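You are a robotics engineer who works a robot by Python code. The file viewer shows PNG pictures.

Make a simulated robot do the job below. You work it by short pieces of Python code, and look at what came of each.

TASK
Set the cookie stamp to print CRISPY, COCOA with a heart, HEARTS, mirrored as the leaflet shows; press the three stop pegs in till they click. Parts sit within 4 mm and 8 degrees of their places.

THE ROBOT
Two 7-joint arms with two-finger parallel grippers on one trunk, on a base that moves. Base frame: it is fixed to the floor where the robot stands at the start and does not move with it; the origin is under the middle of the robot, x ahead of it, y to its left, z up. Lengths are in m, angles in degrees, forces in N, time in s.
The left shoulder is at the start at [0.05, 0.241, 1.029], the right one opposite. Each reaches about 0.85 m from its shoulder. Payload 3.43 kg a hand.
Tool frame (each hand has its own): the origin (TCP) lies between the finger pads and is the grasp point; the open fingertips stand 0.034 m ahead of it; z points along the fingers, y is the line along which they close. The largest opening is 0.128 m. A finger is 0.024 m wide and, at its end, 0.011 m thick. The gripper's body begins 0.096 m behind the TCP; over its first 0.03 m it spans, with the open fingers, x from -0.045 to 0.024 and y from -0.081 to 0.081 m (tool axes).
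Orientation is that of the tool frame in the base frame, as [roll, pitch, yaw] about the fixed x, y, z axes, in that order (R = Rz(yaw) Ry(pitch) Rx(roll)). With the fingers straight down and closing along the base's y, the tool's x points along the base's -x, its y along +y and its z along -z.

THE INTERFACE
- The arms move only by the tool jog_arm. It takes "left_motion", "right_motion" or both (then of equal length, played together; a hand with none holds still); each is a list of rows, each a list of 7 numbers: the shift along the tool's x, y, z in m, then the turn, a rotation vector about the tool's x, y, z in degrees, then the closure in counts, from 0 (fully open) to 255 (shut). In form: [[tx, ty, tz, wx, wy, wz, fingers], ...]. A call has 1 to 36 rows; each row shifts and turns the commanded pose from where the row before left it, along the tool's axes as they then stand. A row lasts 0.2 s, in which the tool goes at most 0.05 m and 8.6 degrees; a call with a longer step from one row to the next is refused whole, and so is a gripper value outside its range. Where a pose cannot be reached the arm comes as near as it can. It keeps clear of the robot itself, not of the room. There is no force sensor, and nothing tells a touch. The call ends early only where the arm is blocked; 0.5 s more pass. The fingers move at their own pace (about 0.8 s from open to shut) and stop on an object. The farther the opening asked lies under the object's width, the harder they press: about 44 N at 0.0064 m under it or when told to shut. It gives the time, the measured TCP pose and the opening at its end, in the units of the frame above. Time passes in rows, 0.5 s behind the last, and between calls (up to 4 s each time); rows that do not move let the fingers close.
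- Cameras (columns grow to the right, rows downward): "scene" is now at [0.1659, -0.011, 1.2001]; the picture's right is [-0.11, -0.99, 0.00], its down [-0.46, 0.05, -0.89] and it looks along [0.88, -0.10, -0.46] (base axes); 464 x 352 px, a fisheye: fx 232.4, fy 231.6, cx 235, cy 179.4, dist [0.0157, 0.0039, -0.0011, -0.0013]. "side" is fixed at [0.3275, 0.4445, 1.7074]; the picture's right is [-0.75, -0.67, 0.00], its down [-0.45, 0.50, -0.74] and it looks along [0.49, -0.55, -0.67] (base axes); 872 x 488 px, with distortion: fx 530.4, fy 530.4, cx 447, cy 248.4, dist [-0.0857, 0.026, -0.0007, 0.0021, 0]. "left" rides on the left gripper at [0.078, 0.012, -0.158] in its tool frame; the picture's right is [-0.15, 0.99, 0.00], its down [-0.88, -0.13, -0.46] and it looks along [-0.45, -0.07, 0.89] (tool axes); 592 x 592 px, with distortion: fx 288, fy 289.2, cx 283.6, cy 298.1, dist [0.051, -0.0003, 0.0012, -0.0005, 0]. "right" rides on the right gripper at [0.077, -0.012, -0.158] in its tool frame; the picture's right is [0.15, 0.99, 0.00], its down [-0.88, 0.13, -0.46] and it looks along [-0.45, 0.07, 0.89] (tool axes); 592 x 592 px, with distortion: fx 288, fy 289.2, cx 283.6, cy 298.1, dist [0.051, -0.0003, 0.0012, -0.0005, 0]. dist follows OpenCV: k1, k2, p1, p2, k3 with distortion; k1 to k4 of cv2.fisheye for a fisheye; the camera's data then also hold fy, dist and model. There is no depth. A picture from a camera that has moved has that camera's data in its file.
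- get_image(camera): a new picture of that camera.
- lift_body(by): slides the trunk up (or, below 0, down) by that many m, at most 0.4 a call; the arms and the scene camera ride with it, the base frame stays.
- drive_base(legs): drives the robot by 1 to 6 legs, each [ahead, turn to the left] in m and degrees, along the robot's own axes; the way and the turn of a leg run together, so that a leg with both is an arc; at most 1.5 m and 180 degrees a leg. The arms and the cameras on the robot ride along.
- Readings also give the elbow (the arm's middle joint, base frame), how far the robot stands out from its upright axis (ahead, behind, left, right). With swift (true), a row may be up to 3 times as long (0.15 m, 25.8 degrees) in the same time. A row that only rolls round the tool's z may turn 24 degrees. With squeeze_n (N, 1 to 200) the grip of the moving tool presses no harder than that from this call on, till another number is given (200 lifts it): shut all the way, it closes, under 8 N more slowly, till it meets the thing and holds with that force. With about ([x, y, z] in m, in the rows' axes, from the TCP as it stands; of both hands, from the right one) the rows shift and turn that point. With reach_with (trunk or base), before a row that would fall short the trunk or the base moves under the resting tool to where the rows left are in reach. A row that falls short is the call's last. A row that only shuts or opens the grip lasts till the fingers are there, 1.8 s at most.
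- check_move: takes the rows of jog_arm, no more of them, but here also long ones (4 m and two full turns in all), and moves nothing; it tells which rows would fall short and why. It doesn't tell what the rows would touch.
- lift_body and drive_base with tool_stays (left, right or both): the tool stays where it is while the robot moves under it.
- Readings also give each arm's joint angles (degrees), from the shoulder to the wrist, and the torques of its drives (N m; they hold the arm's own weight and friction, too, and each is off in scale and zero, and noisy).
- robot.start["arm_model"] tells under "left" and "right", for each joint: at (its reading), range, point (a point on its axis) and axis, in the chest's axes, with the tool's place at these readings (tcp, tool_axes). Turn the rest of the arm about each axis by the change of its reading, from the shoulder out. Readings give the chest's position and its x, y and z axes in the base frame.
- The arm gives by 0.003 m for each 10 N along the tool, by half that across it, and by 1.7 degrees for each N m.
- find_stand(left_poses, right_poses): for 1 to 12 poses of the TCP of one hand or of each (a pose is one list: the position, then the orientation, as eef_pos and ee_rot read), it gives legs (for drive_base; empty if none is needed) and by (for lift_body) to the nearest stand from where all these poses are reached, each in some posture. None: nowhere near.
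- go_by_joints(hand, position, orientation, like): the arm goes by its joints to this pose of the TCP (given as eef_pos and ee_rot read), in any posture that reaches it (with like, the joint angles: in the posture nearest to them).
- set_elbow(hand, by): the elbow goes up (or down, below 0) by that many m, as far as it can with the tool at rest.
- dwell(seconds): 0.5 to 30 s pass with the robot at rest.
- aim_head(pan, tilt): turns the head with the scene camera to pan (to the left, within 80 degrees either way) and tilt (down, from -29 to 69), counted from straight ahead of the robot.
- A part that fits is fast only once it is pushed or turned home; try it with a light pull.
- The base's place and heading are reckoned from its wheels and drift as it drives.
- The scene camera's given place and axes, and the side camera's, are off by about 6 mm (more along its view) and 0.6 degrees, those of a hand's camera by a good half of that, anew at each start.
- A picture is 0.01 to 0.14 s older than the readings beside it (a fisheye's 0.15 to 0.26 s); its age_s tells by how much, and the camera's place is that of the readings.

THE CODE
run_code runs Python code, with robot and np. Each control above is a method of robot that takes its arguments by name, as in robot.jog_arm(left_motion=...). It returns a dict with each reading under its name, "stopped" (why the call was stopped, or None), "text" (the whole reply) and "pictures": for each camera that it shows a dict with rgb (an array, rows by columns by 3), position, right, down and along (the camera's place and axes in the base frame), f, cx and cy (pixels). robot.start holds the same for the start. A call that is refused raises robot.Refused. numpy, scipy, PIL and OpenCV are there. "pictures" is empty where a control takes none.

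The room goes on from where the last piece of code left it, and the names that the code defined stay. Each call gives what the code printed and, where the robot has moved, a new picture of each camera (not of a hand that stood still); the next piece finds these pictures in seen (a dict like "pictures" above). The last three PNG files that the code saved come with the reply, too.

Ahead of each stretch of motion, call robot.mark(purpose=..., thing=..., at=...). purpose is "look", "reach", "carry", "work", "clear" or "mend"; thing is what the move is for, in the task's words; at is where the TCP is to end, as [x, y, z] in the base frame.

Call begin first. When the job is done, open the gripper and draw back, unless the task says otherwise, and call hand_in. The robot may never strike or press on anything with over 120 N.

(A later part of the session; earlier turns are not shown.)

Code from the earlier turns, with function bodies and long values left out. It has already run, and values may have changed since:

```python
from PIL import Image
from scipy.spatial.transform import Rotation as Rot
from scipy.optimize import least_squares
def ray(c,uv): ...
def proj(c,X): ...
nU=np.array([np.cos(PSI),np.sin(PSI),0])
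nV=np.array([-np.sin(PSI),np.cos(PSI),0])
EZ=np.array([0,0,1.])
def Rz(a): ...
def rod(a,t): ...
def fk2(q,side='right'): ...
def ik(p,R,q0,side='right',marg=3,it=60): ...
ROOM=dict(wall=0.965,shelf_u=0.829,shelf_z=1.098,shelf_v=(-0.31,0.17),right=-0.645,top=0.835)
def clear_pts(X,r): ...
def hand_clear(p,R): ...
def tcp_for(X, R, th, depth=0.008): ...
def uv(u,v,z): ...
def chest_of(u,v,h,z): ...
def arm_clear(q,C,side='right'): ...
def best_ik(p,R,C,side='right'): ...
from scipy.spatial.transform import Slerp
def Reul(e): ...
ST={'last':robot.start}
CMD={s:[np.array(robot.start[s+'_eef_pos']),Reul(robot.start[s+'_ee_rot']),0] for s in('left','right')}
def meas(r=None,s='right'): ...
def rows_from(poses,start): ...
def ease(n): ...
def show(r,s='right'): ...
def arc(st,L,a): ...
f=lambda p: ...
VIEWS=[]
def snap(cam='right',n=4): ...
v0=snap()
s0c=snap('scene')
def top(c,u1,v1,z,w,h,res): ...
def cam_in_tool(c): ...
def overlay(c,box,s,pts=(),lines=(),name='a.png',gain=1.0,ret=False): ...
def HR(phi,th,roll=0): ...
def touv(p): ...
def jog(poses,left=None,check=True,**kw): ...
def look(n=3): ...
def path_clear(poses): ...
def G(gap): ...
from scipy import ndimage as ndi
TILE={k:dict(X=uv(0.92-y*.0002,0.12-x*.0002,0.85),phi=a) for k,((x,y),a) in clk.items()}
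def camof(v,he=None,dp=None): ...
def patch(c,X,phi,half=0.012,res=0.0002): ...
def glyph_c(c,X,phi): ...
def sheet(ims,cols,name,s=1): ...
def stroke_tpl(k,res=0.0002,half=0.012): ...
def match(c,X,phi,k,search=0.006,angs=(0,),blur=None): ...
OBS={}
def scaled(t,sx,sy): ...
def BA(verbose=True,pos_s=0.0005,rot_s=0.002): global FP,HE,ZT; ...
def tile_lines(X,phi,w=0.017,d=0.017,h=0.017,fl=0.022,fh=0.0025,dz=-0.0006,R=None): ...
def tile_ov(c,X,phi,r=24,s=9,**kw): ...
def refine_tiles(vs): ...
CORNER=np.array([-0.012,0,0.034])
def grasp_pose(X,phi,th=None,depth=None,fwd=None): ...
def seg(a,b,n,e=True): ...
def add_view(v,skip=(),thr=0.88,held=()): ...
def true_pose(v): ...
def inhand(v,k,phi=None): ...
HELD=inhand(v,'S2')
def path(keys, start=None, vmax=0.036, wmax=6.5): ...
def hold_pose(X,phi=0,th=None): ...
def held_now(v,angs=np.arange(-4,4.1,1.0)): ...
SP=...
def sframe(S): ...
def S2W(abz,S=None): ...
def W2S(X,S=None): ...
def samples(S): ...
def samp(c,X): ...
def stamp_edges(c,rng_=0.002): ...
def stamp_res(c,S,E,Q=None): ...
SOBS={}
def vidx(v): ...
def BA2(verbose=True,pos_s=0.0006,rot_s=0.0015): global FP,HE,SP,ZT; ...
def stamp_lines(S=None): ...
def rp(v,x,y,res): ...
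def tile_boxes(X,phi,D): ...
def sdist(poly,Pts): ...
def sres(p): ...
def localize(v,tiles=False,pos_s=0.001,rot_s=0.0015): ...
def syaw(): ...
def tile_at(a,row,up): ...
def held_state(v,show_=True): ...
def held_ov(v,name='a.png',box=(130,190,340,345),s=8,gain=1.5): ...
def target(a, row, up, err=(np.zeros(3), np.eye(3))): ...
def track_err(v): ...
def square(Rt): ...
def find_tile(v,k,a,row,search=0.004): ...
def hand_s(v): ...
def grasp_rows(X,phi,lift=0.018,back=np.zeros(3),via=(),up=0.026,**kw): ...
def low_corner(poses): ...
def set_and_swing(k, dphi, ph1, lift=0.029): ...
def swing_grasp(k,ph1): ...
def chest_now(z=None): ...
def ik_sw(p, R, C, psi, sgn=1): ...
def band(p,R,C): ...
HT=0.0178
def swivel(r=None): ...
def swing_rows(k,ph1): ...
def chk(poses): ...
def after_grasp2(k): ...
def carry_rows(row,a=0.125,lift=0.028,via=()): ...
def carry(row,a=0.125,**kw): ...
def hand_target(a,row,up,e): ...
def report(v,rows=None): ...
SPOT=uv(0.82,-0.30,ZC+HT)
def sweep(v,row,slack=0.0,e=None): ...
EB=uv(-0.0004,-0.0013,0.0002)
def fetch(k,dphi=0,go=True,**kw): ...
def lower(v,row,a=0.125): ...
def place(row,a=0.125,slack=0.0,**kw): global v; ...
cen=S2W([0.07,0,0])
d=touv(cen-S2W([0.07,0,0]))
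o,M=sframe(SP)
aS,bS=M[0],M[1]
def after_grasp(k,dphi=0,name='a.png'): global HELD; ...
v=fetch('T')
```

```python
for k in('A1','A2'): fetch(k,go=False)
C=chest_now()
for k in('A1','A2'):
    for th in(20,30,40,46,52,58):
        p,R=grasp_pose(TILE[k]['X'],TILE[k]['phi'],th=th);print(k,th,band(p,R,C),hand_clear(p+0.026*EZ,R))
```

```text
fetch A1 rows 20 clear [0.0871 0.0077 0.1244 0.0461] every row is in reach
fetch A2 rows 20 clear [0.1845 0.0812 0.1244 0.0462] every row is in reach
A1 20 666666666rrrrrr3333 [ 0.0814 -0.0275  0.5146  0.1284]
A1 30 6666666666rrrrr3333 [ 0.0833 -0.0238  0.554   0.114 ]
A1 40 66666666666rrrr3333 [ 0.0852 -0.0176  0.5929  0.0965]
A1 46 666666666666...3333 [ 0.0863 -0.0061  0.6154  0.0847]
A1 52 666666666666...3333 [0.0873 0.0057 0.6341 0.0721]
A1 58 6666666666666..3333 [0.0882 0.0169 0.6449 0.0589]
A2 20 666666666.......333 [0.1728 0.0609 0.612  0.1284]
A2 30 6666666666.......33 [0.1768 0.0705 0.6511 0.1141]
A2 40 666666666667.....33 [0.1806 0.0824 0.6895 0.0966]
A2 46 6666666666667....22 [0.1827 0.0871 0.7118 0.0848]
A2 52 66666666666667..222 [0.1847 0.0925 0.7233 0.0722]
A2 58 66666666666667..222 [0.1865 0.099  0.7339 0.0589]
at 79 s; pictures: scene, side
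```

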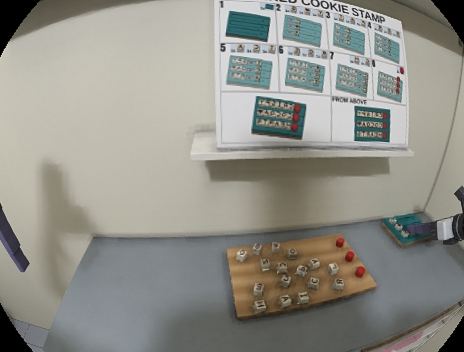

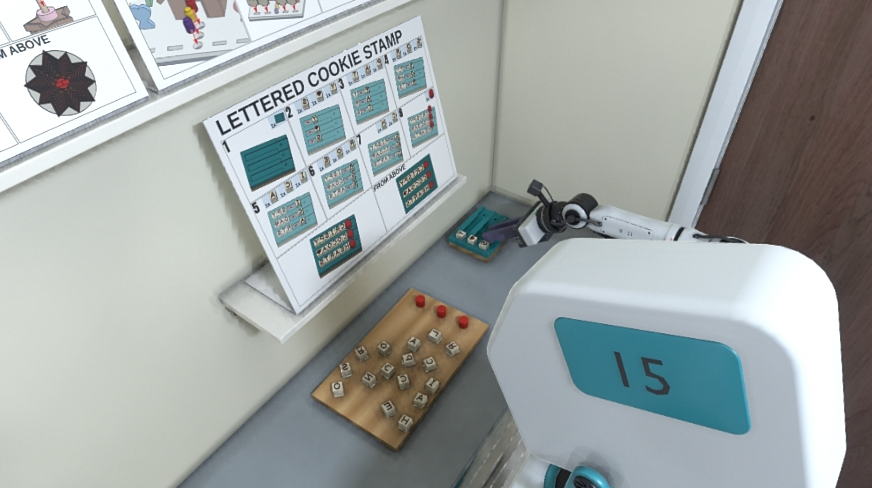

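```python
p,R=v0['tool'];d=R.T@ray(s0c,(423.3,152.5))[0];o_=R.T@(s0c['position']-p);t_=(-0.011-o_[1])/d[1];print('camera housing centre in tool',o_+t_*d,'size',t_*33/232)
def hand_target(a,row,up,e):
    R=CMD['right'][1];q=W2S(CMD['right'][0]+e+R@CORNER);return S2W([a,row*SP['p']+0.0012,-SP['df']+up])-R@CORNER-e,R
v=fetch('A2',th=40,fwd=-0.0005);assert HELD['s']>0.7
place(0,slack=0.0015)
overlay(camof(v),(190,190,400,345),6,name='b.png',gain=1.5)
```

```text
camera housing centre in tool [ 0.0769 -0.011  -0.1633] size 0.036674845400126124
fetch A2 rows 20 clear [0.1806 0.0747 0.1244 0.0617] every row is in reach
t 84.9 stop None uvz [0.718  0.0149 0.877 ] err mm [ 1.2 -0.7  0.1] deg [-0.1   0.2  -0.11] gap 0.0171 
   q [116.7, 1.7, -122.2, 100.0, -74.6, 96.6, 166.7] elbow [ 0.649 -0.089  1.212] chest [0.2926, 0.1716, 1.0805]
  swivel 130
  landmarks 13 worst 0.87 px dp [-0.78 -0.3  -0.71] held A2 s 0.90 [-4.6  0.1 25.8] yaw off 0.1
carry rows 22 clear [0.1218 0.0254 0.0433 0.0774]
t 89.6 stop None uvz [ 0.8638 -0.5326  0.8935] err mm [-1.1 -0.8  0.2] deg [-0.11 -0.17  0.13] gap 0.0171 
   q [113.4, 79.4, -122.0, 57.7, -62.3, 48.7, -30.9] elbow [ 0.443 -0.405  1.097] chest [0.2918, 0.1716, 1.0794]
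  loc n 60 med 0.05 dp [ 0.84 -1.04 -0.17] [0.03 0.   0.01]
  held s 0.83 x [-4.4  0.1 26. ] a 125.6 b-off 0.34 foot above floor 7.83 rot [ 0.03  0.17 -0.15]
  track [-0.26 -1.82  0.07] swivel 100
  row -1  S2 9.4/+0.4 T 43.2/+0.7
  row 0  heart 9.4/+0.2
  row 1  Y 9.3/+0.1
t 90.8 stop None uvz [ 0.8642 -0.532   0.8856] err mm [-0.4 -0.5  0. ] deg [-0.11 -0.17  0.13] gap 0.0171 
   q [112.3, 79.6, -122.0, 58.0, -61.6, 47.7, -31.4] elbow [ 0.441 -0.406  1.097] chest [0.2918, 0.1717, 1.0794]
  loc n 62 med 0.06 dp [ 0.58 -1.34  0.21] [ 0.01 -0.01  0.44]
  held s 0.85 x [-4.4  0.1 25.9] a 125.1 b-off 0.47 foot above floor 0.31 rot [0.01 0.16 0.27]
  track [ 0.14 -1.88  0.25]
t 93.0 stop None uvz [ 0.8654 -0.4485  0.8866] err mm [0.4 0.7 0.3] deg [-0.18 -0.07 -0.03] gap 0.0214 
   q [116.3, 84.8, -121.2, 80.6, -83.1, 45.6, -6.2] elbow [ 0.416 -0.41   1.091] chest [0.2918, 0.1717, 1.0794]
  loc n 71 med 0.06 dp [ 0.59 -1.06 -0.6 ] [0.   0.02 0.3 ]
  finger corner a 41.4 b 2.3 above floor 7.3 track [ 1.   -0.34 -0.27]
  row 0  heart ? A2 43.1/+0.9
at 93 s; pictures: scene, right, side, a.png, b.png
```

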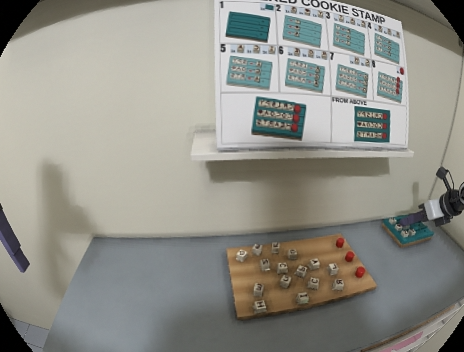

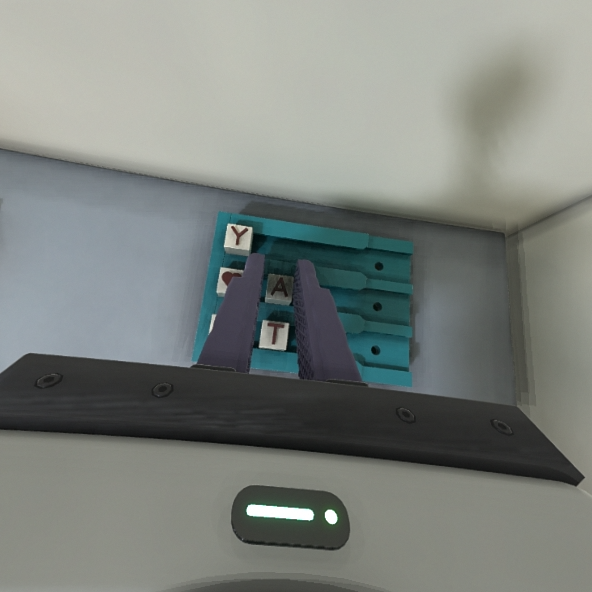

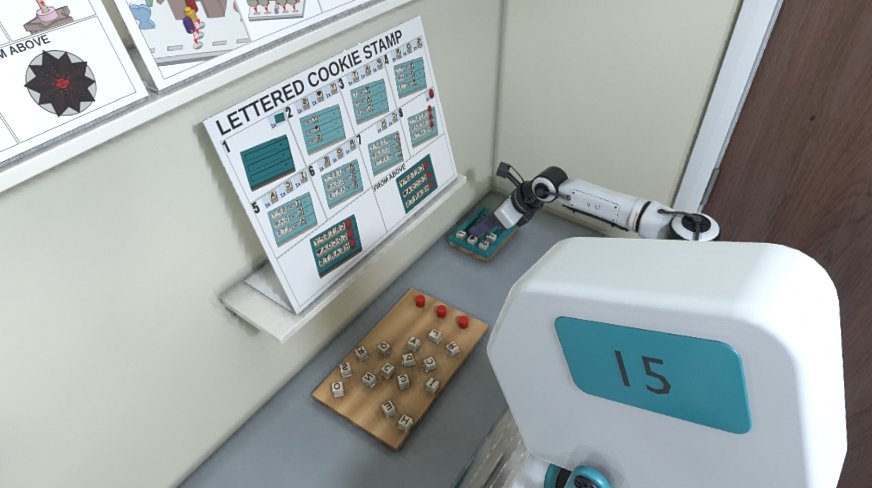

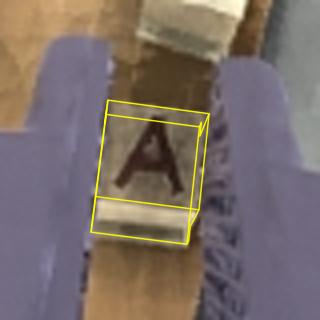

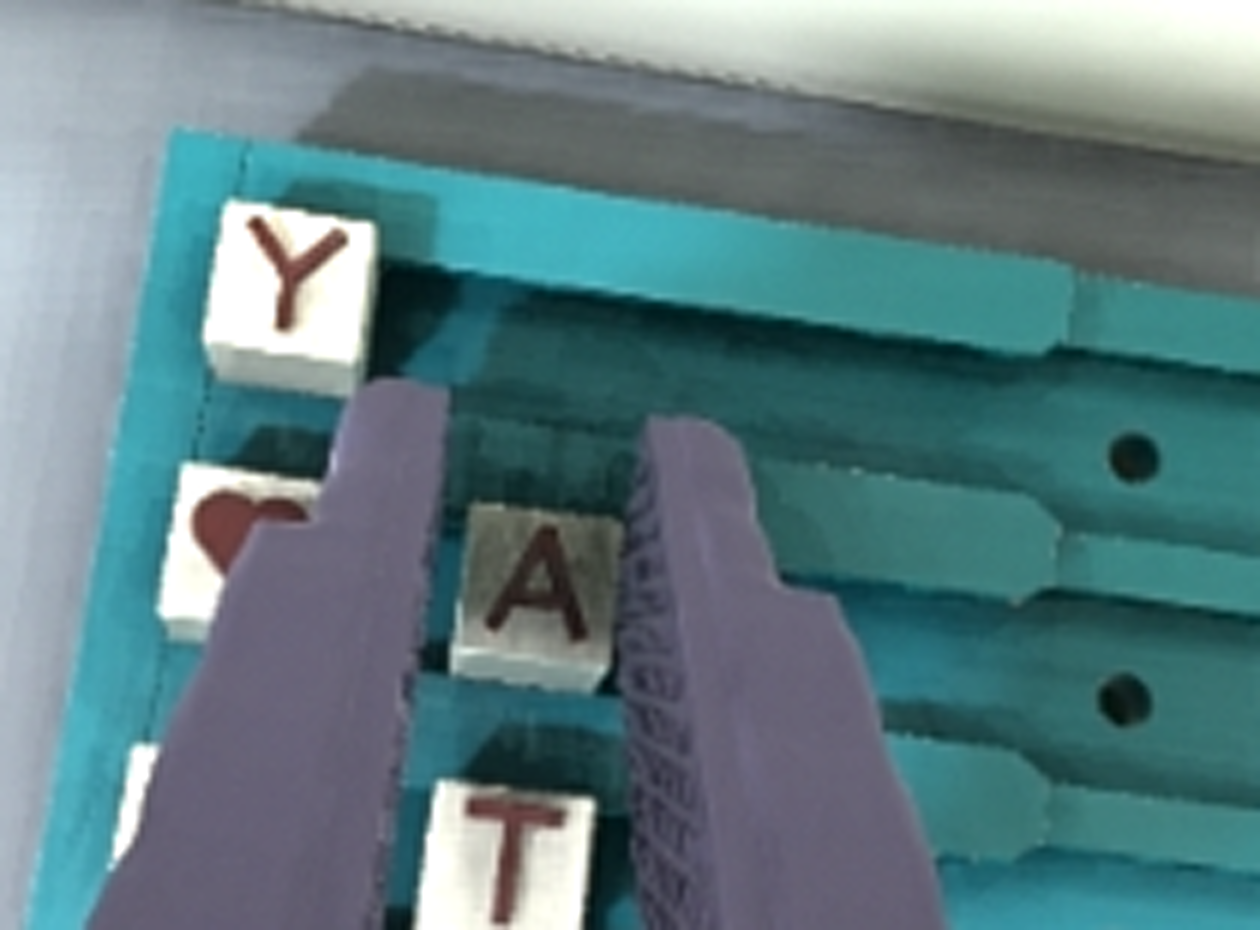

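```python
def wall_line(w):
    c=camof(w);pts=[];s=np.arange(-0.006,0.006,0.0002)
    for vv in list(np.arange(-0.30,-0.38,-0.01))+list(np.arange(-0.585,-0.64,-0.01)):
        X=uv(0.967,vv,0.821)+s[:,None,None]*nU+np.linspace(-0.004,0.004,7)[None,:,None]*nV
        im,u=samp(c,X)
        if u.min()<3 or u.max()>588: continue
        g=ndi.gaussian_filter1d(im.mean(1)[:,1],3,order=1);pts.append((vv,0.967+s[np.argmax(g)]))
    pts=np.array(pts)
    if len(pts)<6 or np.ptp(pts[:,0])<0.2: return None
    k=np.polyfit(pts[:,0]+0.48,pts[:,1],1);return round(-np.degrees(k[0]),2),round(k[1],4)
for i in sorted(SOBS):
    if i>0: print(i,wall_line(VIEWS[i]),np.degrees(VIEWS[i]['dp'][5]).round(2),end=' | ')
```

```text
5 (np.float64(0.18), np.float64(0.9694)) -0.06 | 6 (np.float64(0.15), np.float64(0.9693)) 0.01 | 7 (np.float64(0.13), np.float64(0.9693)) 0.01 | 8 (np.float64(0.11), np.float64(0.969)) -0.07 | 9 (np.float64(0.08), np.float64(0.9691)) -0.09 | 10 (np.float64(0.04), np.float64(0.9691)) -0.07 | 12 (np.float64(-0.09), np.float64(0.9692)) -0.02 | 13 (np.float64(-0.02), np.float64(0.9691)) 0.02 | 15 (np.float64(0.1), np.float64(0.9693)) -0.12 | 16 (np.float64(0.06), np.float64(0.9694)) -0.15 | 17 (np.float64(0.02), np.float64(0.9692)) -0.1 | 18 (np.float64(-0.15), np.float64(0.9689)) -0.41 | 20 (np.float64(-0.16), np.float64(0.9692)) -0.25 | 21 (np.float64(-0.17), np.float64(0.9691)) -0.26 | 22 (np.float64(-0.11), np.float64(0.9692)) -0.25 | 24 (np.float64(-0.22), np.float64(0.9686)) -0.26 | 25 (np.float64(0.13), np.float64(0.9693)) 0.0 | 26 (np.float64(0.09), np.float64(0.9691)) -0.12 | 28 (np.float64(0.06), np.float64(0.9698)) 0.01 | 29 (np.float64(0.51), np.float64(0.9706)) 0.44 | 30 (np.float64(0.46), np.float64(0.9706)) 0.3 |
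at 93 s; pictures: none, as the robot has not moved
```

```python
def absorb(v,fy=0.7,fp=0.35):
    global aS,bS
    e=track_err(v);yaw=Rot.from_matrix(e[1]).as_rotvec()[2]*0.4+0.6*v['dp'][5];p,R=true_pose(v);q=W2S(p)
    SP['yaw']-=fy*yaw;d=touv(p-S2W(q))-fp*touv(e[0]-EB);SP['u']+=d[0];SP['v']+=d[1]
    o,M=sframe(SP);aS,bS=M[0],M[1];localize(v)
absorb(v);print({n:round(float(SP[n]),4) for n in('u','v','z')},syaw())
def set_and_swing(k,dphi,ph1,lift=0.028):
    p0,R0,_=CMD['right'];Rt=Rz(6.9+ph1+dphi);R1=Rt@HELD['R'].T;p1=SPOT+0.0003*EZ-R1@HELD['x']-EB
    top_=p1.copy();top_[2]=p0[2]+lift
    f=1-0.04/np.linalg.norm((top_-p0)[:2])
    mid=(p0+lift*EZ)*(1-f)+top_*f;Rm=Slerp([0,1],Rot.from_matrix([R0,R1]))(0.85).as_matrix()
    poses=path([(p0+lift*EZ,R0,255,0.014),(mid,Rm,255),(p1+0.014*EZ,R1,255,0.02),(p1,R1,255,0.007)])
    gw=G(0.040);poses+=[(p1,R1,gw)];cl=path_clear(poses);print('set down rows',len(poses),cl);assert cl.min()>0.012
    robot.mark(purpose='carry',thing='letter tile %s, set down to grip it the right way round'%k.rstrip('123'),at=list(p1))
    jog(poses);v=look();v['tool']=(0.35*v['tool'][0]+0.65*(CMD['right'][0]+EB),v['tool'][1]);c=camof(v)
    s,X,a=match(c,SPOT,ph1+dphi,k,0.004,np.arange(-8,8.1,1));print('  set down',s,touv(X),a,'swivel %.0f'%swivel());assert s>0.75
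    TILE[k]['X']=X;TILE[k]['phi']=ph1+dphi;return v
def swing(k,ph1):
    t=TILE[k];X=t['X'];t['X']=X-EB*[1,1,0];poses=swing_rows(k,ph1);t['X']=X;print(chk(poses))
    robot.mark(purpose='reach',thing='letter tile '+k.rstrip('123'),at=list(poses[-1][0]))
    jog(poses);print('  swivel %.0f'%swivel());return after_grasp(k,name='b.png')
v=fetch('P',-90);assert HELD['s']>0.7
v=set_and_swing('P',-90,50)
```

```text
loc n 71 med 0.06 dp [ 0.1 -1.4 -0.6] [0.01 0.02 0.12]
{'u': 0.8753, 'v': -0.4084, 'z': 0.8514} 0.6787117846410106
fetch P rows 19 clear [0.1216 0.019  0.1256 0.0463] every row is in reach
t 97.6 stop None uvz [ 0.7783 -0.0451  0.8731] err mm [ 0.4 -0.7 -0.5] deg [-0.27 -0.1  -0.02] gap 0.0173 
   q [108.0, 21.8, -120.3, 124.1, -122.5, 101.7, 141.0] elbow [ 0.652 -0.198  1.162] chest [0.2918, 0.1717, 1.0793]
  swivel 116
  landmarks 9 worst 0.83 px dp [ 1.   -0.49 -0.51] held P s 0.89 [-4.7  0.2 25.4] yaw off 2.7
set down rows 20 [0.1391 0.0759 0.146  0.031 ]
t 101.9 stop None uvz [ 0.8096 -0.3125  0.8587] err mm [ 0.3 -0.8  0.5] deg [-0.07 -0.42  0.37] gap 0.0401 
   q [111.7, 88.1, -126.1, 83.2, -35.3, 53.3, -78.0] elbow [ 0.402 -0.412  1.081] chest [0.2918, 0.1716, 1.0792]
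  set down 0.8517534 [ 0.8198 -0.3004  0.8388] -40.0 swivel 101
at 102 s; pictures: scene, right, side, a.png
```

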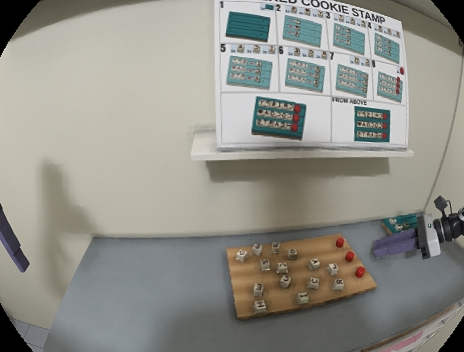

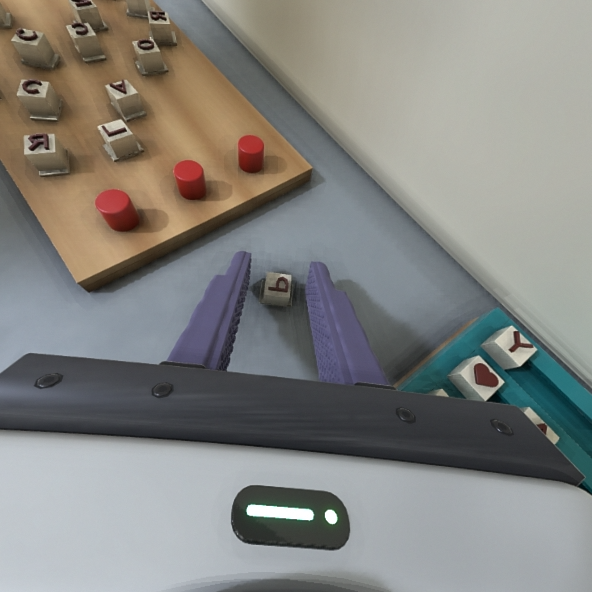

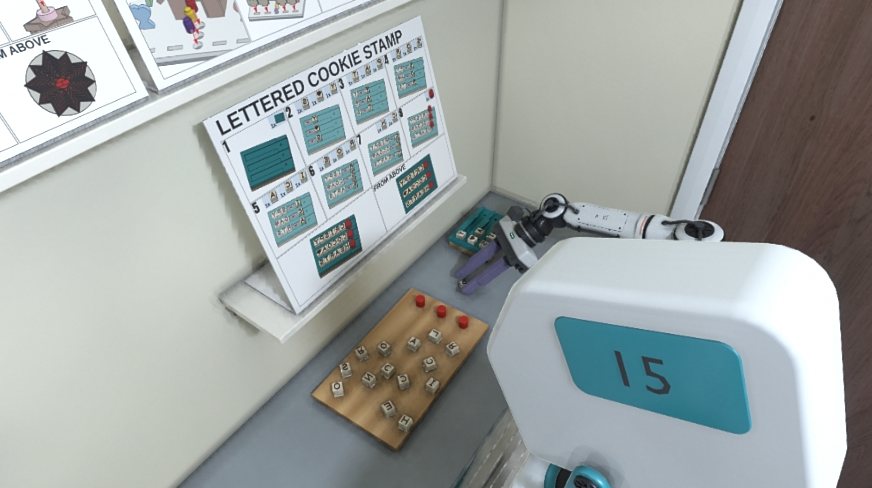

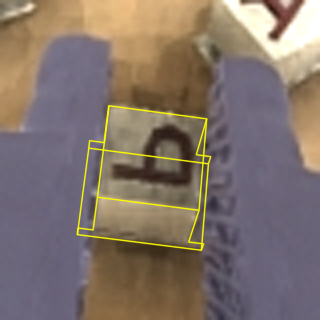

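```python
def carry(row,a=0.125,**kw):
    poses,pe=carry_rows(row,a,**kw);cl=path_clear(poses);print('carry rows',len(poses),'clear',cl);assert cl.min()>0.012
    robot.mark(purpose='carry',thing='letter tile '+HELD['k'].rstrip('123'),at=list(pe))
    r=jog(poses);assert not r['stopped'];v=look();localize(v);absorb(v);held_state(v);print('  track',(touv(track_err(v)[0])*1000).round(2),'swivel %.0f'%swivel());return v
def lower(v,row,a=0.125):
    e=track_err(v);e=(0.8*e[0]+0.2*EB,np.eye(3))
    pa,Ra=target(a,row,0.006,e);pb,Rb=target(a,row,0.0004,e)
    r=jog([(pa,Ra,255)]+seg((pa,Ra,255),(pb,Rb,255),3));v=look();localize(v);q=held_state(v);print('  track',(touv(track_err(v)[0])*1000).round(2));return v,q
v=swing('P',50);assert HELD['s']>0.7 and 0.0155<ST['last']['right_finger_gap']<0.019
place(1,slack=0.0015);absorb(v)
```

```text
every row is in reach
t 107.0 stop None uvz [ 0.806  -0.288   0.8593] err mm [-0.4 -0.4  0.6] deg [-0.4 -0.  -0. ] gap 0.0172 
   q [103.1, 72.0, -120.3, 125.6, -149.4, 83.7, 106.1] elbow [ 0.483 -0.392  1.096] chest [0.2921, 0.1731, 1.0785]
  swivel 102
  landmarks 0 worst 0.00 px dp [0. 0. 0.] held P s 0.92 [-5.3  0.6 26.1] yaw off 2.3
carry rows 15 clear [0.131  0.0431 0.0441 0.0379]
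t 110.3 stop None uvz [ 0.8939 -0.5311  0.8922] err mm [0.9 0.2 1.4] deg [-0.04 -0.1   0.11] gap 0.017 
   q [99.0, 80.8, -111.2, 58.7, -50.5, 34.7, -41.1] elbow [ 0.439 -0.405  1.086] chest [0.2925, 0.1723, 1.0819]
  loc n 39 med 0.04 dp [ 0.38 -1.85 -1.09] [-0.04  0.    0.16]
  loc n 39 med 0.04 dp [-0.19 -1.73 -1.09] [-0.03  0.    0.09]
  held s 0.85 x [-5.6  0.5 25.7] a 125.3 b-off 1.12 foot above floor 8.09 rot [0.03 0.11 0.07]
  track [ 0.72 -1.57  0.32] swivel 101
  row -1  S2 ? T ?
  row 0  heart 9.4/+0.2 A2 42.6/+0.6
  row 1  Y 9.3/+0.2
t 111.5 stop None uvz [ 0.8907 -0.5329  0.8831] err mm [-1.3 -1.8  0. ] deg [-0.1  0.2 -0. ] gap 0.017 
   q [97.5, 80.9, -111.1, 58.8, -48.9, 33.6, -42.5] elbow [ 0.438 -0.405  1.082] chest [0.2923, 0.1724, 1.0819]
  loc n 38 med 0.05 dp [ 1.24 -0.12  0.4 ] [-0.    0.02  0.09]
  held s 0.87 x [-5.6  0.6 25.7] a 125.5 b-off -0.46 foot above floor 0.57 rot [-0.06 -0.18  0.01]
  track [-0.04 -1.96  0.42]
t 113.7 stop None uvz [ 0.8883 -0.4495  0.8834] err mm [-2.1 -0.4  0.6] deg [-0.18  0.2   0.06] gap 0.0208 
   q [102.1, 86.5, -112.8, 81.9, -80.6, 27.7, -8.9] elbow [ 0.408 -0.412  1.082] chest [0.2924, 0.1724, 1.0819]
  loc n 48 med 0.07 dp [ 0.85 -0.78 -1.06] [-0.02  0.01  0.09]
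  finger corner a 42.2 b 33.3 above floor 7.1 track [-1.25 -1.19 -0.49]
  row 1  Y ? P 44.2/-0.1
  loc n 47 med 0.06 dp [ 1.16 -0.82 -1.06] [-0.01  0.01  0.08]
at 114 s; pictures: scene, right, side, b.png
```

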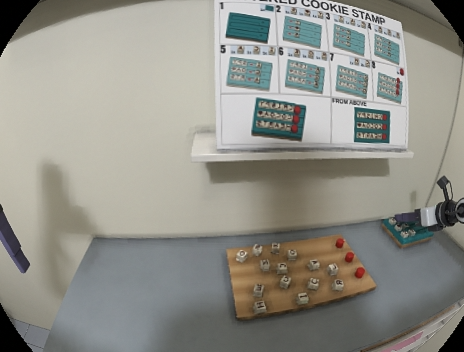

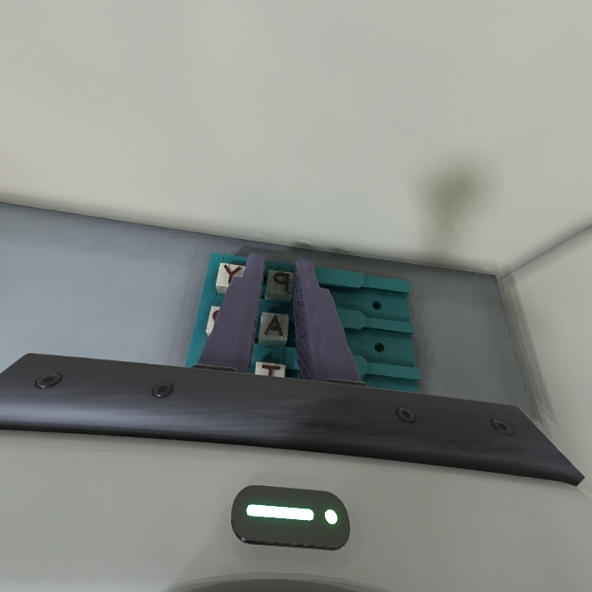

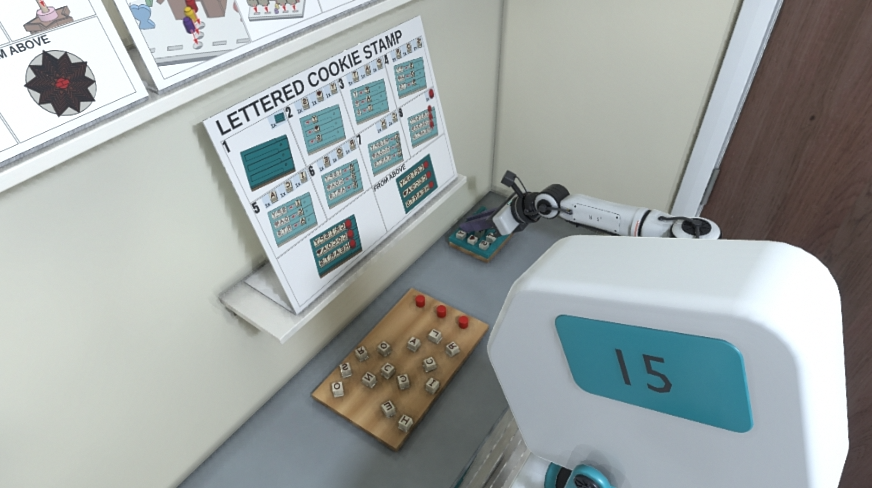

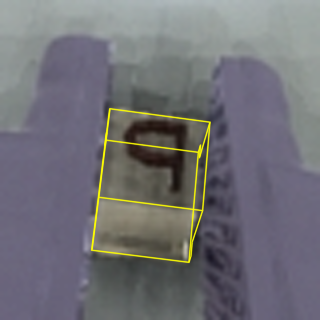

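```python
v=fetch('R2');assert HELD['s']>0.7
place(-1,slack=0.0)
def plain(v,name='b.png',box=(110,180,430,370),s=4): overlay(camof(v),box,s,name=name,gain=1.4)
plain(v);absorb(v)
```

```text
fetch R2 rows 18 clear [0.1335 0.0719 0.1262 0.0462] every row is in reach
t 118.3 stop None uvz [ 0.7314 -0.1447  0.8747] err mm [-0.6 -0.1  1.2] deg [-0.09  0.    0.23] gap 0.0172 
   q [101.7, 89.4, -112.5, 109.6, -43.8, 53.3, -72.2] elbow [ 0.396 -0.414  1.076] chest [0.292, 0.1714, 1.076]
  swivel 97
  landmarks 8 worst 0.40 px dp [0.27 0.27 0.01] held R2 s 0.79 [-5.4  0.3 26.3] yaw off 0.8
carry rows 17 clear [0.1795 0.1045 0.0434 0.0531]
t 122.2 stop None uvz [ 0.8257 -0.5344  0.8917] err mm [-0.8 -2.2  0.7] deg [ 0.24 -0.18  0.05] gap 0.0172 
   q [90.9, 94.4, -97.8, 73.0, -59.9, 37.0, -36.4] elbow [ 0.365 -0.418  1.068] chest [0.2918, 0.1727, 1.0735]
  loc n 63 med 0.07 dp [ 0.81 -0.32 -0.59] [-0.04  0.02  0.14]
  loc n 63 med 0.06 dp [ 0.71  0.01 -0.59] [-0.02  0.02  0.04]
  held s 0.83 x [-5.4  0.4 26.3] a 126.3 b-off 0.39 foot above floor 7.84 rot [0.17 0.21 0.34]
  track [-0.12 -2.17  0.11] swivel 96
  row -1  S2 9.2/+0.4 T 43.0/+0.6
  row 0  heart 9.4/+0.2 A2 42.6/+0.4
  row 1  Y 9.3/+0.1 P 43.2/-0.1
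t 123.3 stop None uvz [ 0.8252 -0.5323  0.8837] err mm [-0.9 -1.4  0.2] deg [-0.04 -0.28  0.27] gap 0.0172 
   q [90.1, 94.5, -98.4, 73.8, -59.8, 35.3, -35.8] elbow [ 0.368 -0.415  1.069] chest [0.2919, 0.1726, 1.0735]
  loc n 66 med 0.07 dp [ 1.15 -0.31  0.1 ] [-0.02 -0.03  0.04]
  held s 0.83 x [-5.4  0.4 26.3] a 124.6 b-off 0.42 foot above floor 0.53 rot [ 0.17  0.25 -0.16]
  track [ 0.29 -1.68  0.33]
t 125.3 stop None uvz [ 0.8254 -0.466   0.8823] err mm [ 0.7 -0.  -0.6] deg [-0.04 -0.18  0.27] gap 0.0206 
   q [85.8, 98.1, -94.5, 90.4, -78.5, 30.2, -13.6] elbow [ 0.35  -0.412  1.071] chest [0.2918, 0.1727, 1.0735]
  loc n 78 med 0.08 dp [ 0.43 -1.41  0.15] [-0.03 -0.02  0.01]
  finger corner a 59.1 b -30.8 above floor 7.0 track [ 1.13 -1.46 -0.43]
  row -1  S2 9.3/+0.4 T ? R2 60.8/+0.0
  loc n 78 med 0.08 dp [-0.08 -1.33  0.13] [-0.04 -0.02  0.04]
at 125 s; pictures: scene, right, side, a.png, b.png
```

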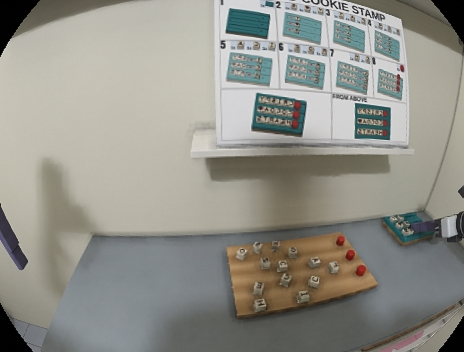

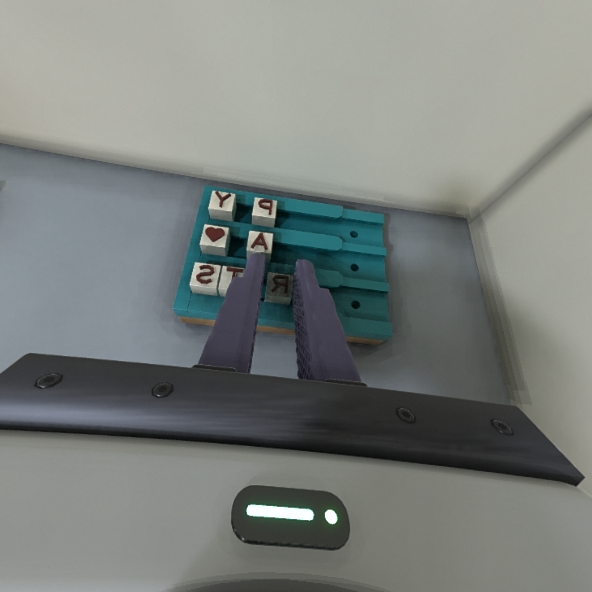

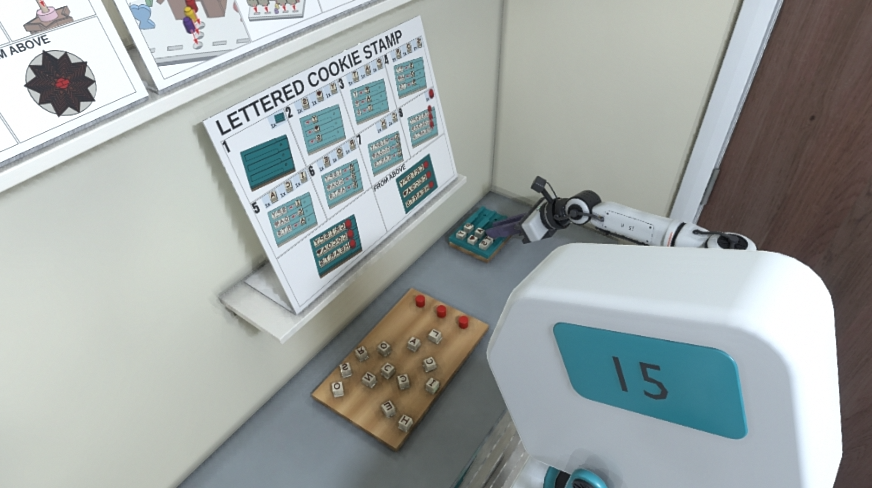

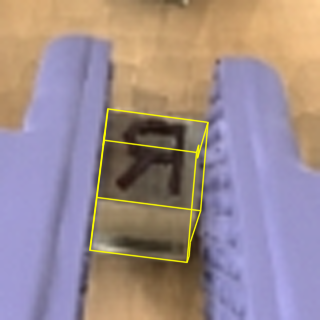

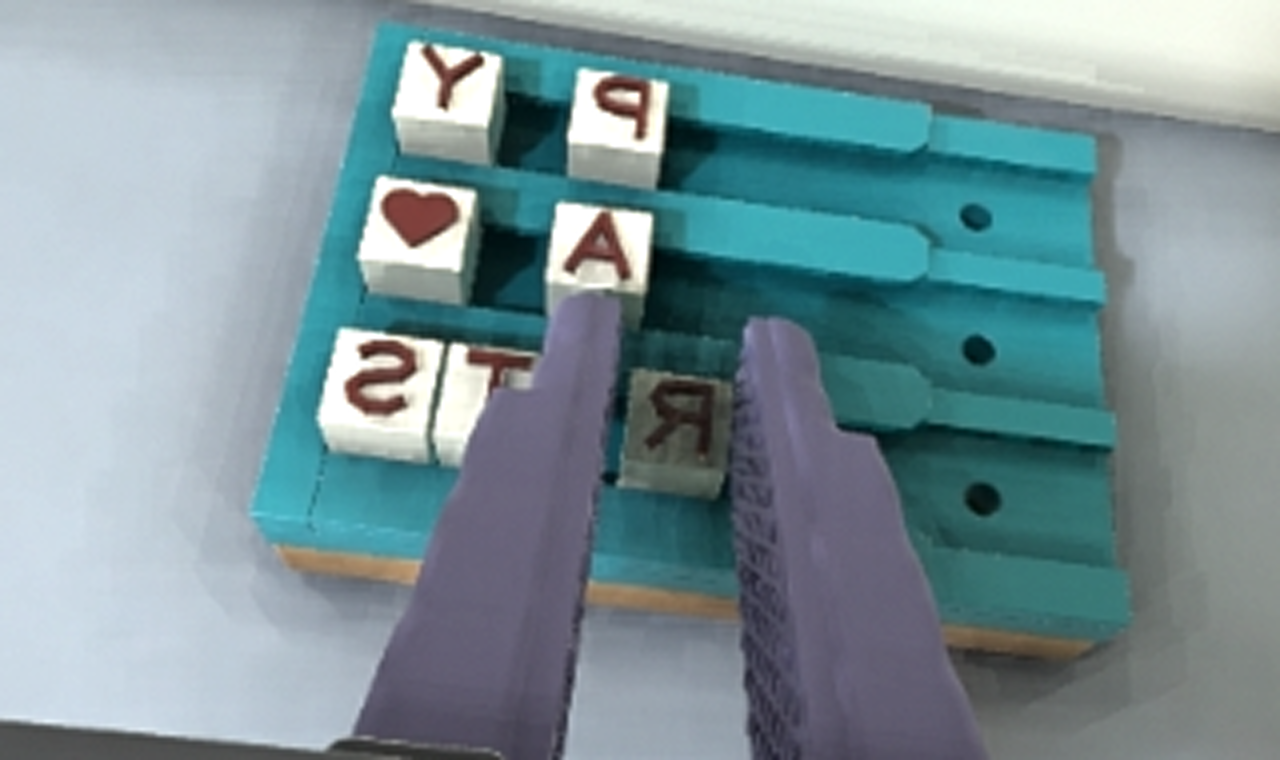

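```python
EB=uv(-0.0001,-0.0015,0.0001)
v=fetch('O2');assert HELD['s']>0.7
place(0,slack=-0.0003);absorb(v)
v=fetch('S1',name='c.png') if False else None
v=VIEWS[-1];fetch('S1',go=False);plain(v)
```

```text
fetch O2 rows 19 clear [0.1824 0.0556 0.1096 0.0462] every row is in reach
t 130.4 stop None uvz [ 0.8343 -0.0466  0.8742] err mm [ 1.4 -0.4  0.6] deg [ 0.04 -0.2  -0.27] gap 0.0171 
   q [83.1, 46.6, -94.3, 128.0, -151.4, 89.3, 94.8] elbow [ 0.596 -0.311  1.049] chest [0.2925, 0.1731, 1.075]
  swivel 90
  landmarks 5 worst 0.31 px dp [ 0.77 -0.   -0.38] held O2 s 0.90 [-5.1 -0.  25.5] yaw off 2.4
carry rows 20 clear [0.1643 0.0408 0.0443 0.053 ]
t 134.7 stop None uvz [ 0.8598 -0.533   0.8899] err mm [ 0.7 -1.4 -0.5] deg [-0.27  0.07  0.05] gap 0.017 
   q [78.9, 88.3, -86.1, 67.3, -60.3, 36.2, -35.4] elbow [ 0.402 -0.412  1.069] chest [0.2924, 0.1717, 1.0734]
  loc n 54 med 0.06 dp [-0.06 -0.51 -0.52] [ 0.   -0.    0.03]
  loc n 54 med 0.06 dp [-0.33 -0.35 -0.53] [-0.   -0.    0.06]
  held s 0.75 x [-5.2  0.  25.4] a 125.5 b-off 0.60 foot above floor 6.85 rot [-0.13 -0.08 -0.23]
  track [ 0.36 -1.74 -1.08] swivel 96
  row -1  S2 9.3/+0.4 T 27.7/+0.5 R2 60.0/+0.2
  row 0  heart 9.4/+0.2 A2 42.5/+0.4
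  row 1  Y 9.2/+0.1 P 43.1/-0.0
t 135.9 stop None uvz [ 0.8583 -0.5319  0.8834] err mm [-0.3 -0.7 -0.4] deg [-0.32  0.07  0.02] gap 0.017 
   q [78.1, 88.3, -86.5, 67.4, -59.2, 35.2, -36.3] elbow [ 0.402 -0.412  1.071] chest [0.2924, 0.1717, 1.0733]
  loc n 57 med 0.06 dp [ 0.09 -1.25 -0.06] [-0.01 -0.01  0.06]
  held s 0.76 x [-5.2  0.  25.4] a 125.4 b-off -0.48 foot above floor 0.81 rot [-0.2  -0.08 -0.21]
  track [-0.21 -1.94 -0.45]
t 138.6 stop None uvz [ 0.8561 -0.4659  0.8831] err mm [-0.9 -0.9 -0.3] deg [-0.4   0.07  0.08] gap 0.0207 
   q [76.3, 92.6, -85.3, 85.4, -78.9, 29.7, -12.6] elbow [ 0.381 -0.413  1.074] chest [0.2923, 0.1717, 1.0734]
  loc n 70 med 0.07 dp [-0.02  0.05 -0.35] [-0.01 -0.02  0.12]
  finger corner a 58.2 b 0.4 above floor 7.4 track [-0.97 -0.89 -0.62]
  row 0  heart 9.4/+0.3 A2 ? O2 59.4/-0.1
  loc n 70 med 0.08 dp [ 0.28 -0.16 -0.35] [-0.01 -0.02  0.14]
fetch S1 rows 21 clear [0.1101 0.0122 0.1104 0.0462] every row is in reach
at 139 s; pictures: scene, right, side, a.png, b.png
```

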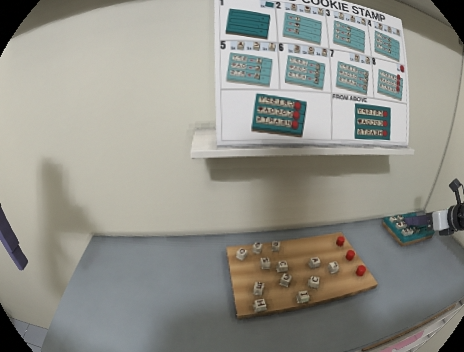

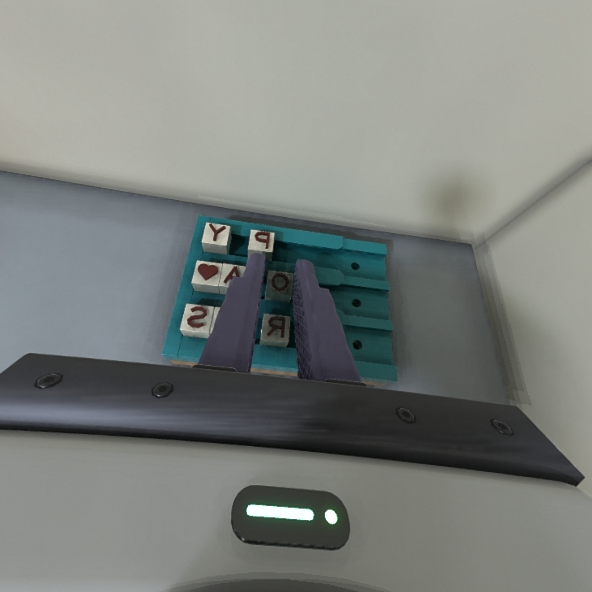

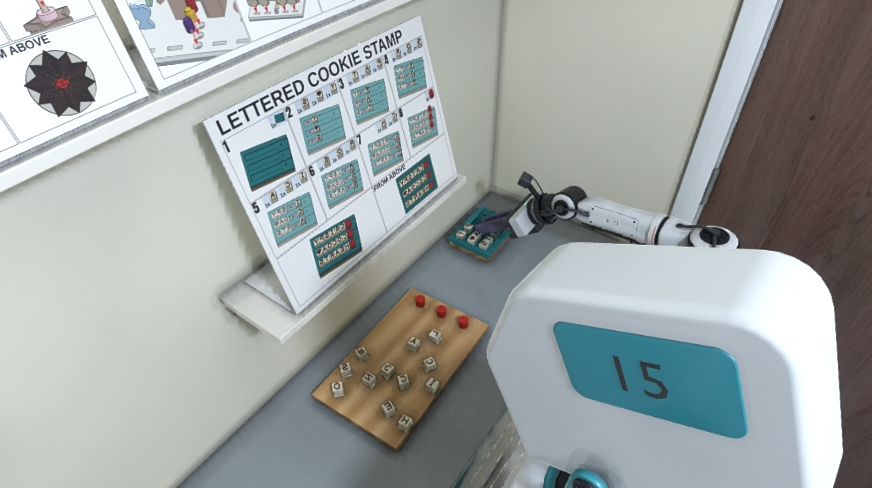

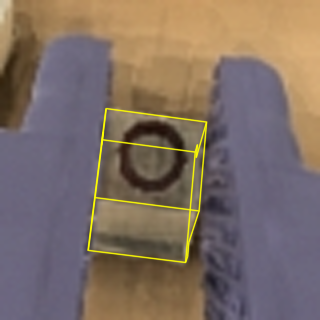

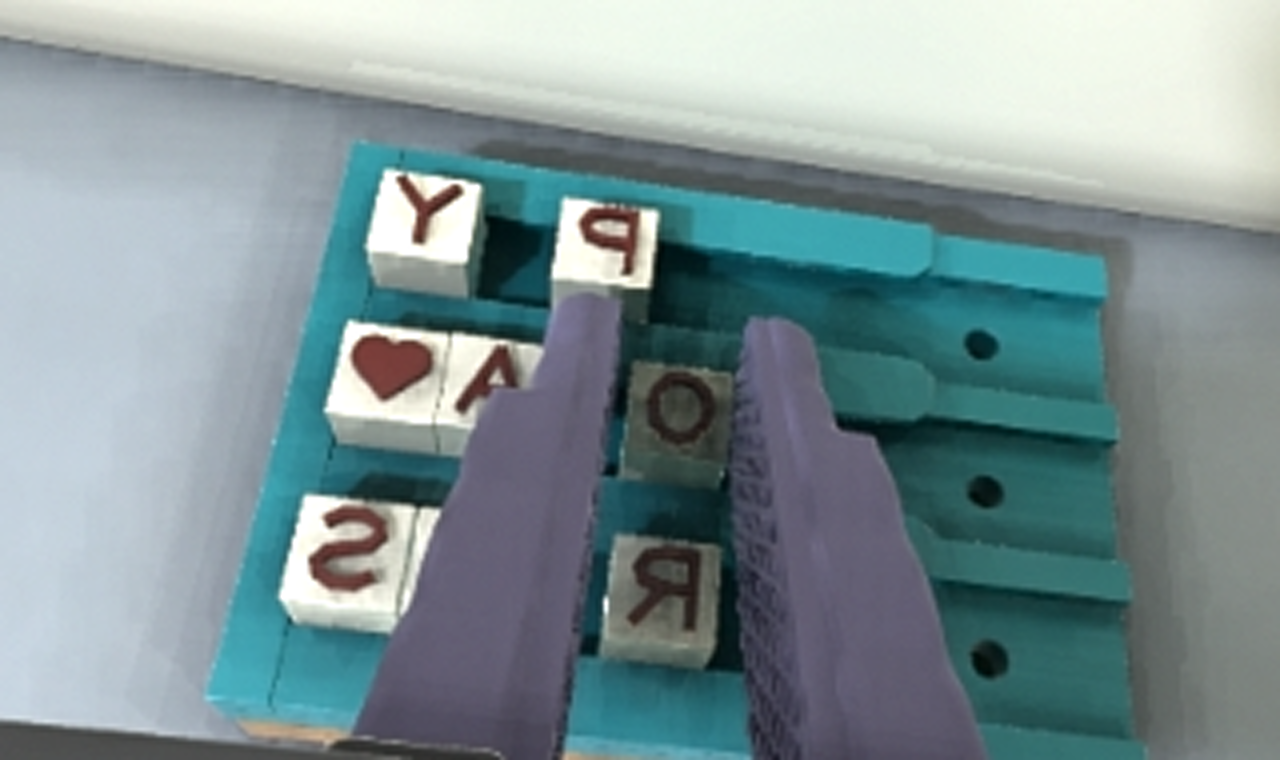

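```python
HAND=np.array([(x,y,z,0.006) for x in(-0.04,0.019) for y in(-0.072,0,0.072) for z in(-0.101,-0.145)]+[(0,0,-0.18,0.046),(0,0,-0.236,0.055),(0.079,-0.011,-0.166,0.023),(0.072,-0.011,-0.195,0.008),(0.05,-0.006,-0.18,0.015),(-0.045,0,-0.16,0.02)])
ROOM['shelf_z']=1.101
v=fetch('S1',th=55,fwd=0.002);assert HELD['s']>0.7
place(1,slack=0.0);absorb(v);plain(v)
fetch('A1',go=False,th=58,fwd=0.0025,up=0.022)
```

```text
fetch S1 rows 21 clear [0.1142 0.0317 0.1104 0.0397] every row is in reach
t 144.0 stop None uvz [0.8639 0.0421 0.8732] err mm [ 0.  -1.3  0.7] deg [-0.01  0.    0.08] gap 0.017 
   q [98.1, 9.2, -110.2, 97.7, -129.5, 102.5, 125.2] elbow [ 0.672 -0.13   1.107] chest [0.2925, 0.1724, 1.0712]
  swivel 109
  landmarks 4 worst 0.29 px dp [1.51 0.07 0.65] held S1 s 0.82 [-6.2  0.  25.6] yaw off 0.9
carry rows 22 clear [0.1142 0.0248 0.0444 0.0466]
t 148.9 stop None uvz [ 0.8919 -0.5317  0.8897] err mm [ 0.2 -0.4 -0.7] deg [-0.12  0.09  0.08] gap 0.017 
   q [100.9, 82.2, -115.5, 60.6, -43.9, 30.4, -46.6] elbow [ 0.431 -0.405  1.084] chest [0.2923, 0.1723, 1.0823]
  loc n 32 med 0.07 dp [ 0.42 -1.67  0.45] [-0.02  0.02  0.16]
  loc n 31 med 0.05 dp [ 0.33 -1.18  0.11] [-0.03  0.    0.07]
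  held s 0.79 x [-6.3  0.1 25.4] a 125.4 b-off 0.66 foot above floor 7.31 rot [-0.03 -0.09 -0.01]
  track [ 0.51 -1.61 -0.62] swivel 104
  row -1  S2 ? T ? R2 ?
  row 0  heart 9.2/+0.3 A2 27.1/+0.8 O2 59.1/+0.1
  row 1  Y 9.3/+0.2 P 43.1/+0.1
t 150.0 stop None uvz [ 0.8913 -0.5323  0.8833] err mm [ 0.1 -1.5 -0.1] deg [ 0.02  0.19 -0.01] gap 0.017 
   q [99.4, 82.1, -115.3, 60.7, -42.1, 29.4, -48.0] elbow [ 0.434 -0.407  1.083] chest [0.2922, 0.1723, 1.0823]
  loc n 33 med 0.04 dp [ 0.02  0.09 -0.42] [-0.01  0.01  0.01]
  held s 0.82 x [-6.4  0.2 25.4] a 124.8 b-off -0.23 foot above floor 0.41 rot [-0.   -0.19  0.03]
  track [ 0.13 -1.37 -0.52]
t 152.3 stop None uvz [ 0.8872 -0.4674  0.8815] err mm [-1.3 -2.1 -0.8] deg [-0.1  -0.31 -0.07] gap 0.0209 
   q [105.1, 87.0, -117.7, 79.2, -72.1, 24.1, -17.9] elbow [ 0.408 -0.412  1.082] chest [0.2922, 0.1723, 1.0823]
  loc n 39 med 0.04 dp [ 0.89 -0.09  0.59] [ 0.01 -0.   -0.01]
  finger corner a 59.9 b 33.7 above floor 7.7 track [-0.38 -2.19 -0.2 ]
  row 1  Y 9.4/+0.2 P ? S1 61.4/-0.5
  loc n 39 med 0.03 dp [0.99 0.15 0.58] [ 0.01 -0.   -0.  ]
fetch A1 rows 20 clear [0.0881 0.0341 0.1102 0.0329] every row is in reach
at 152 s; pictures: scene, right, side, a.png, b.png
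```

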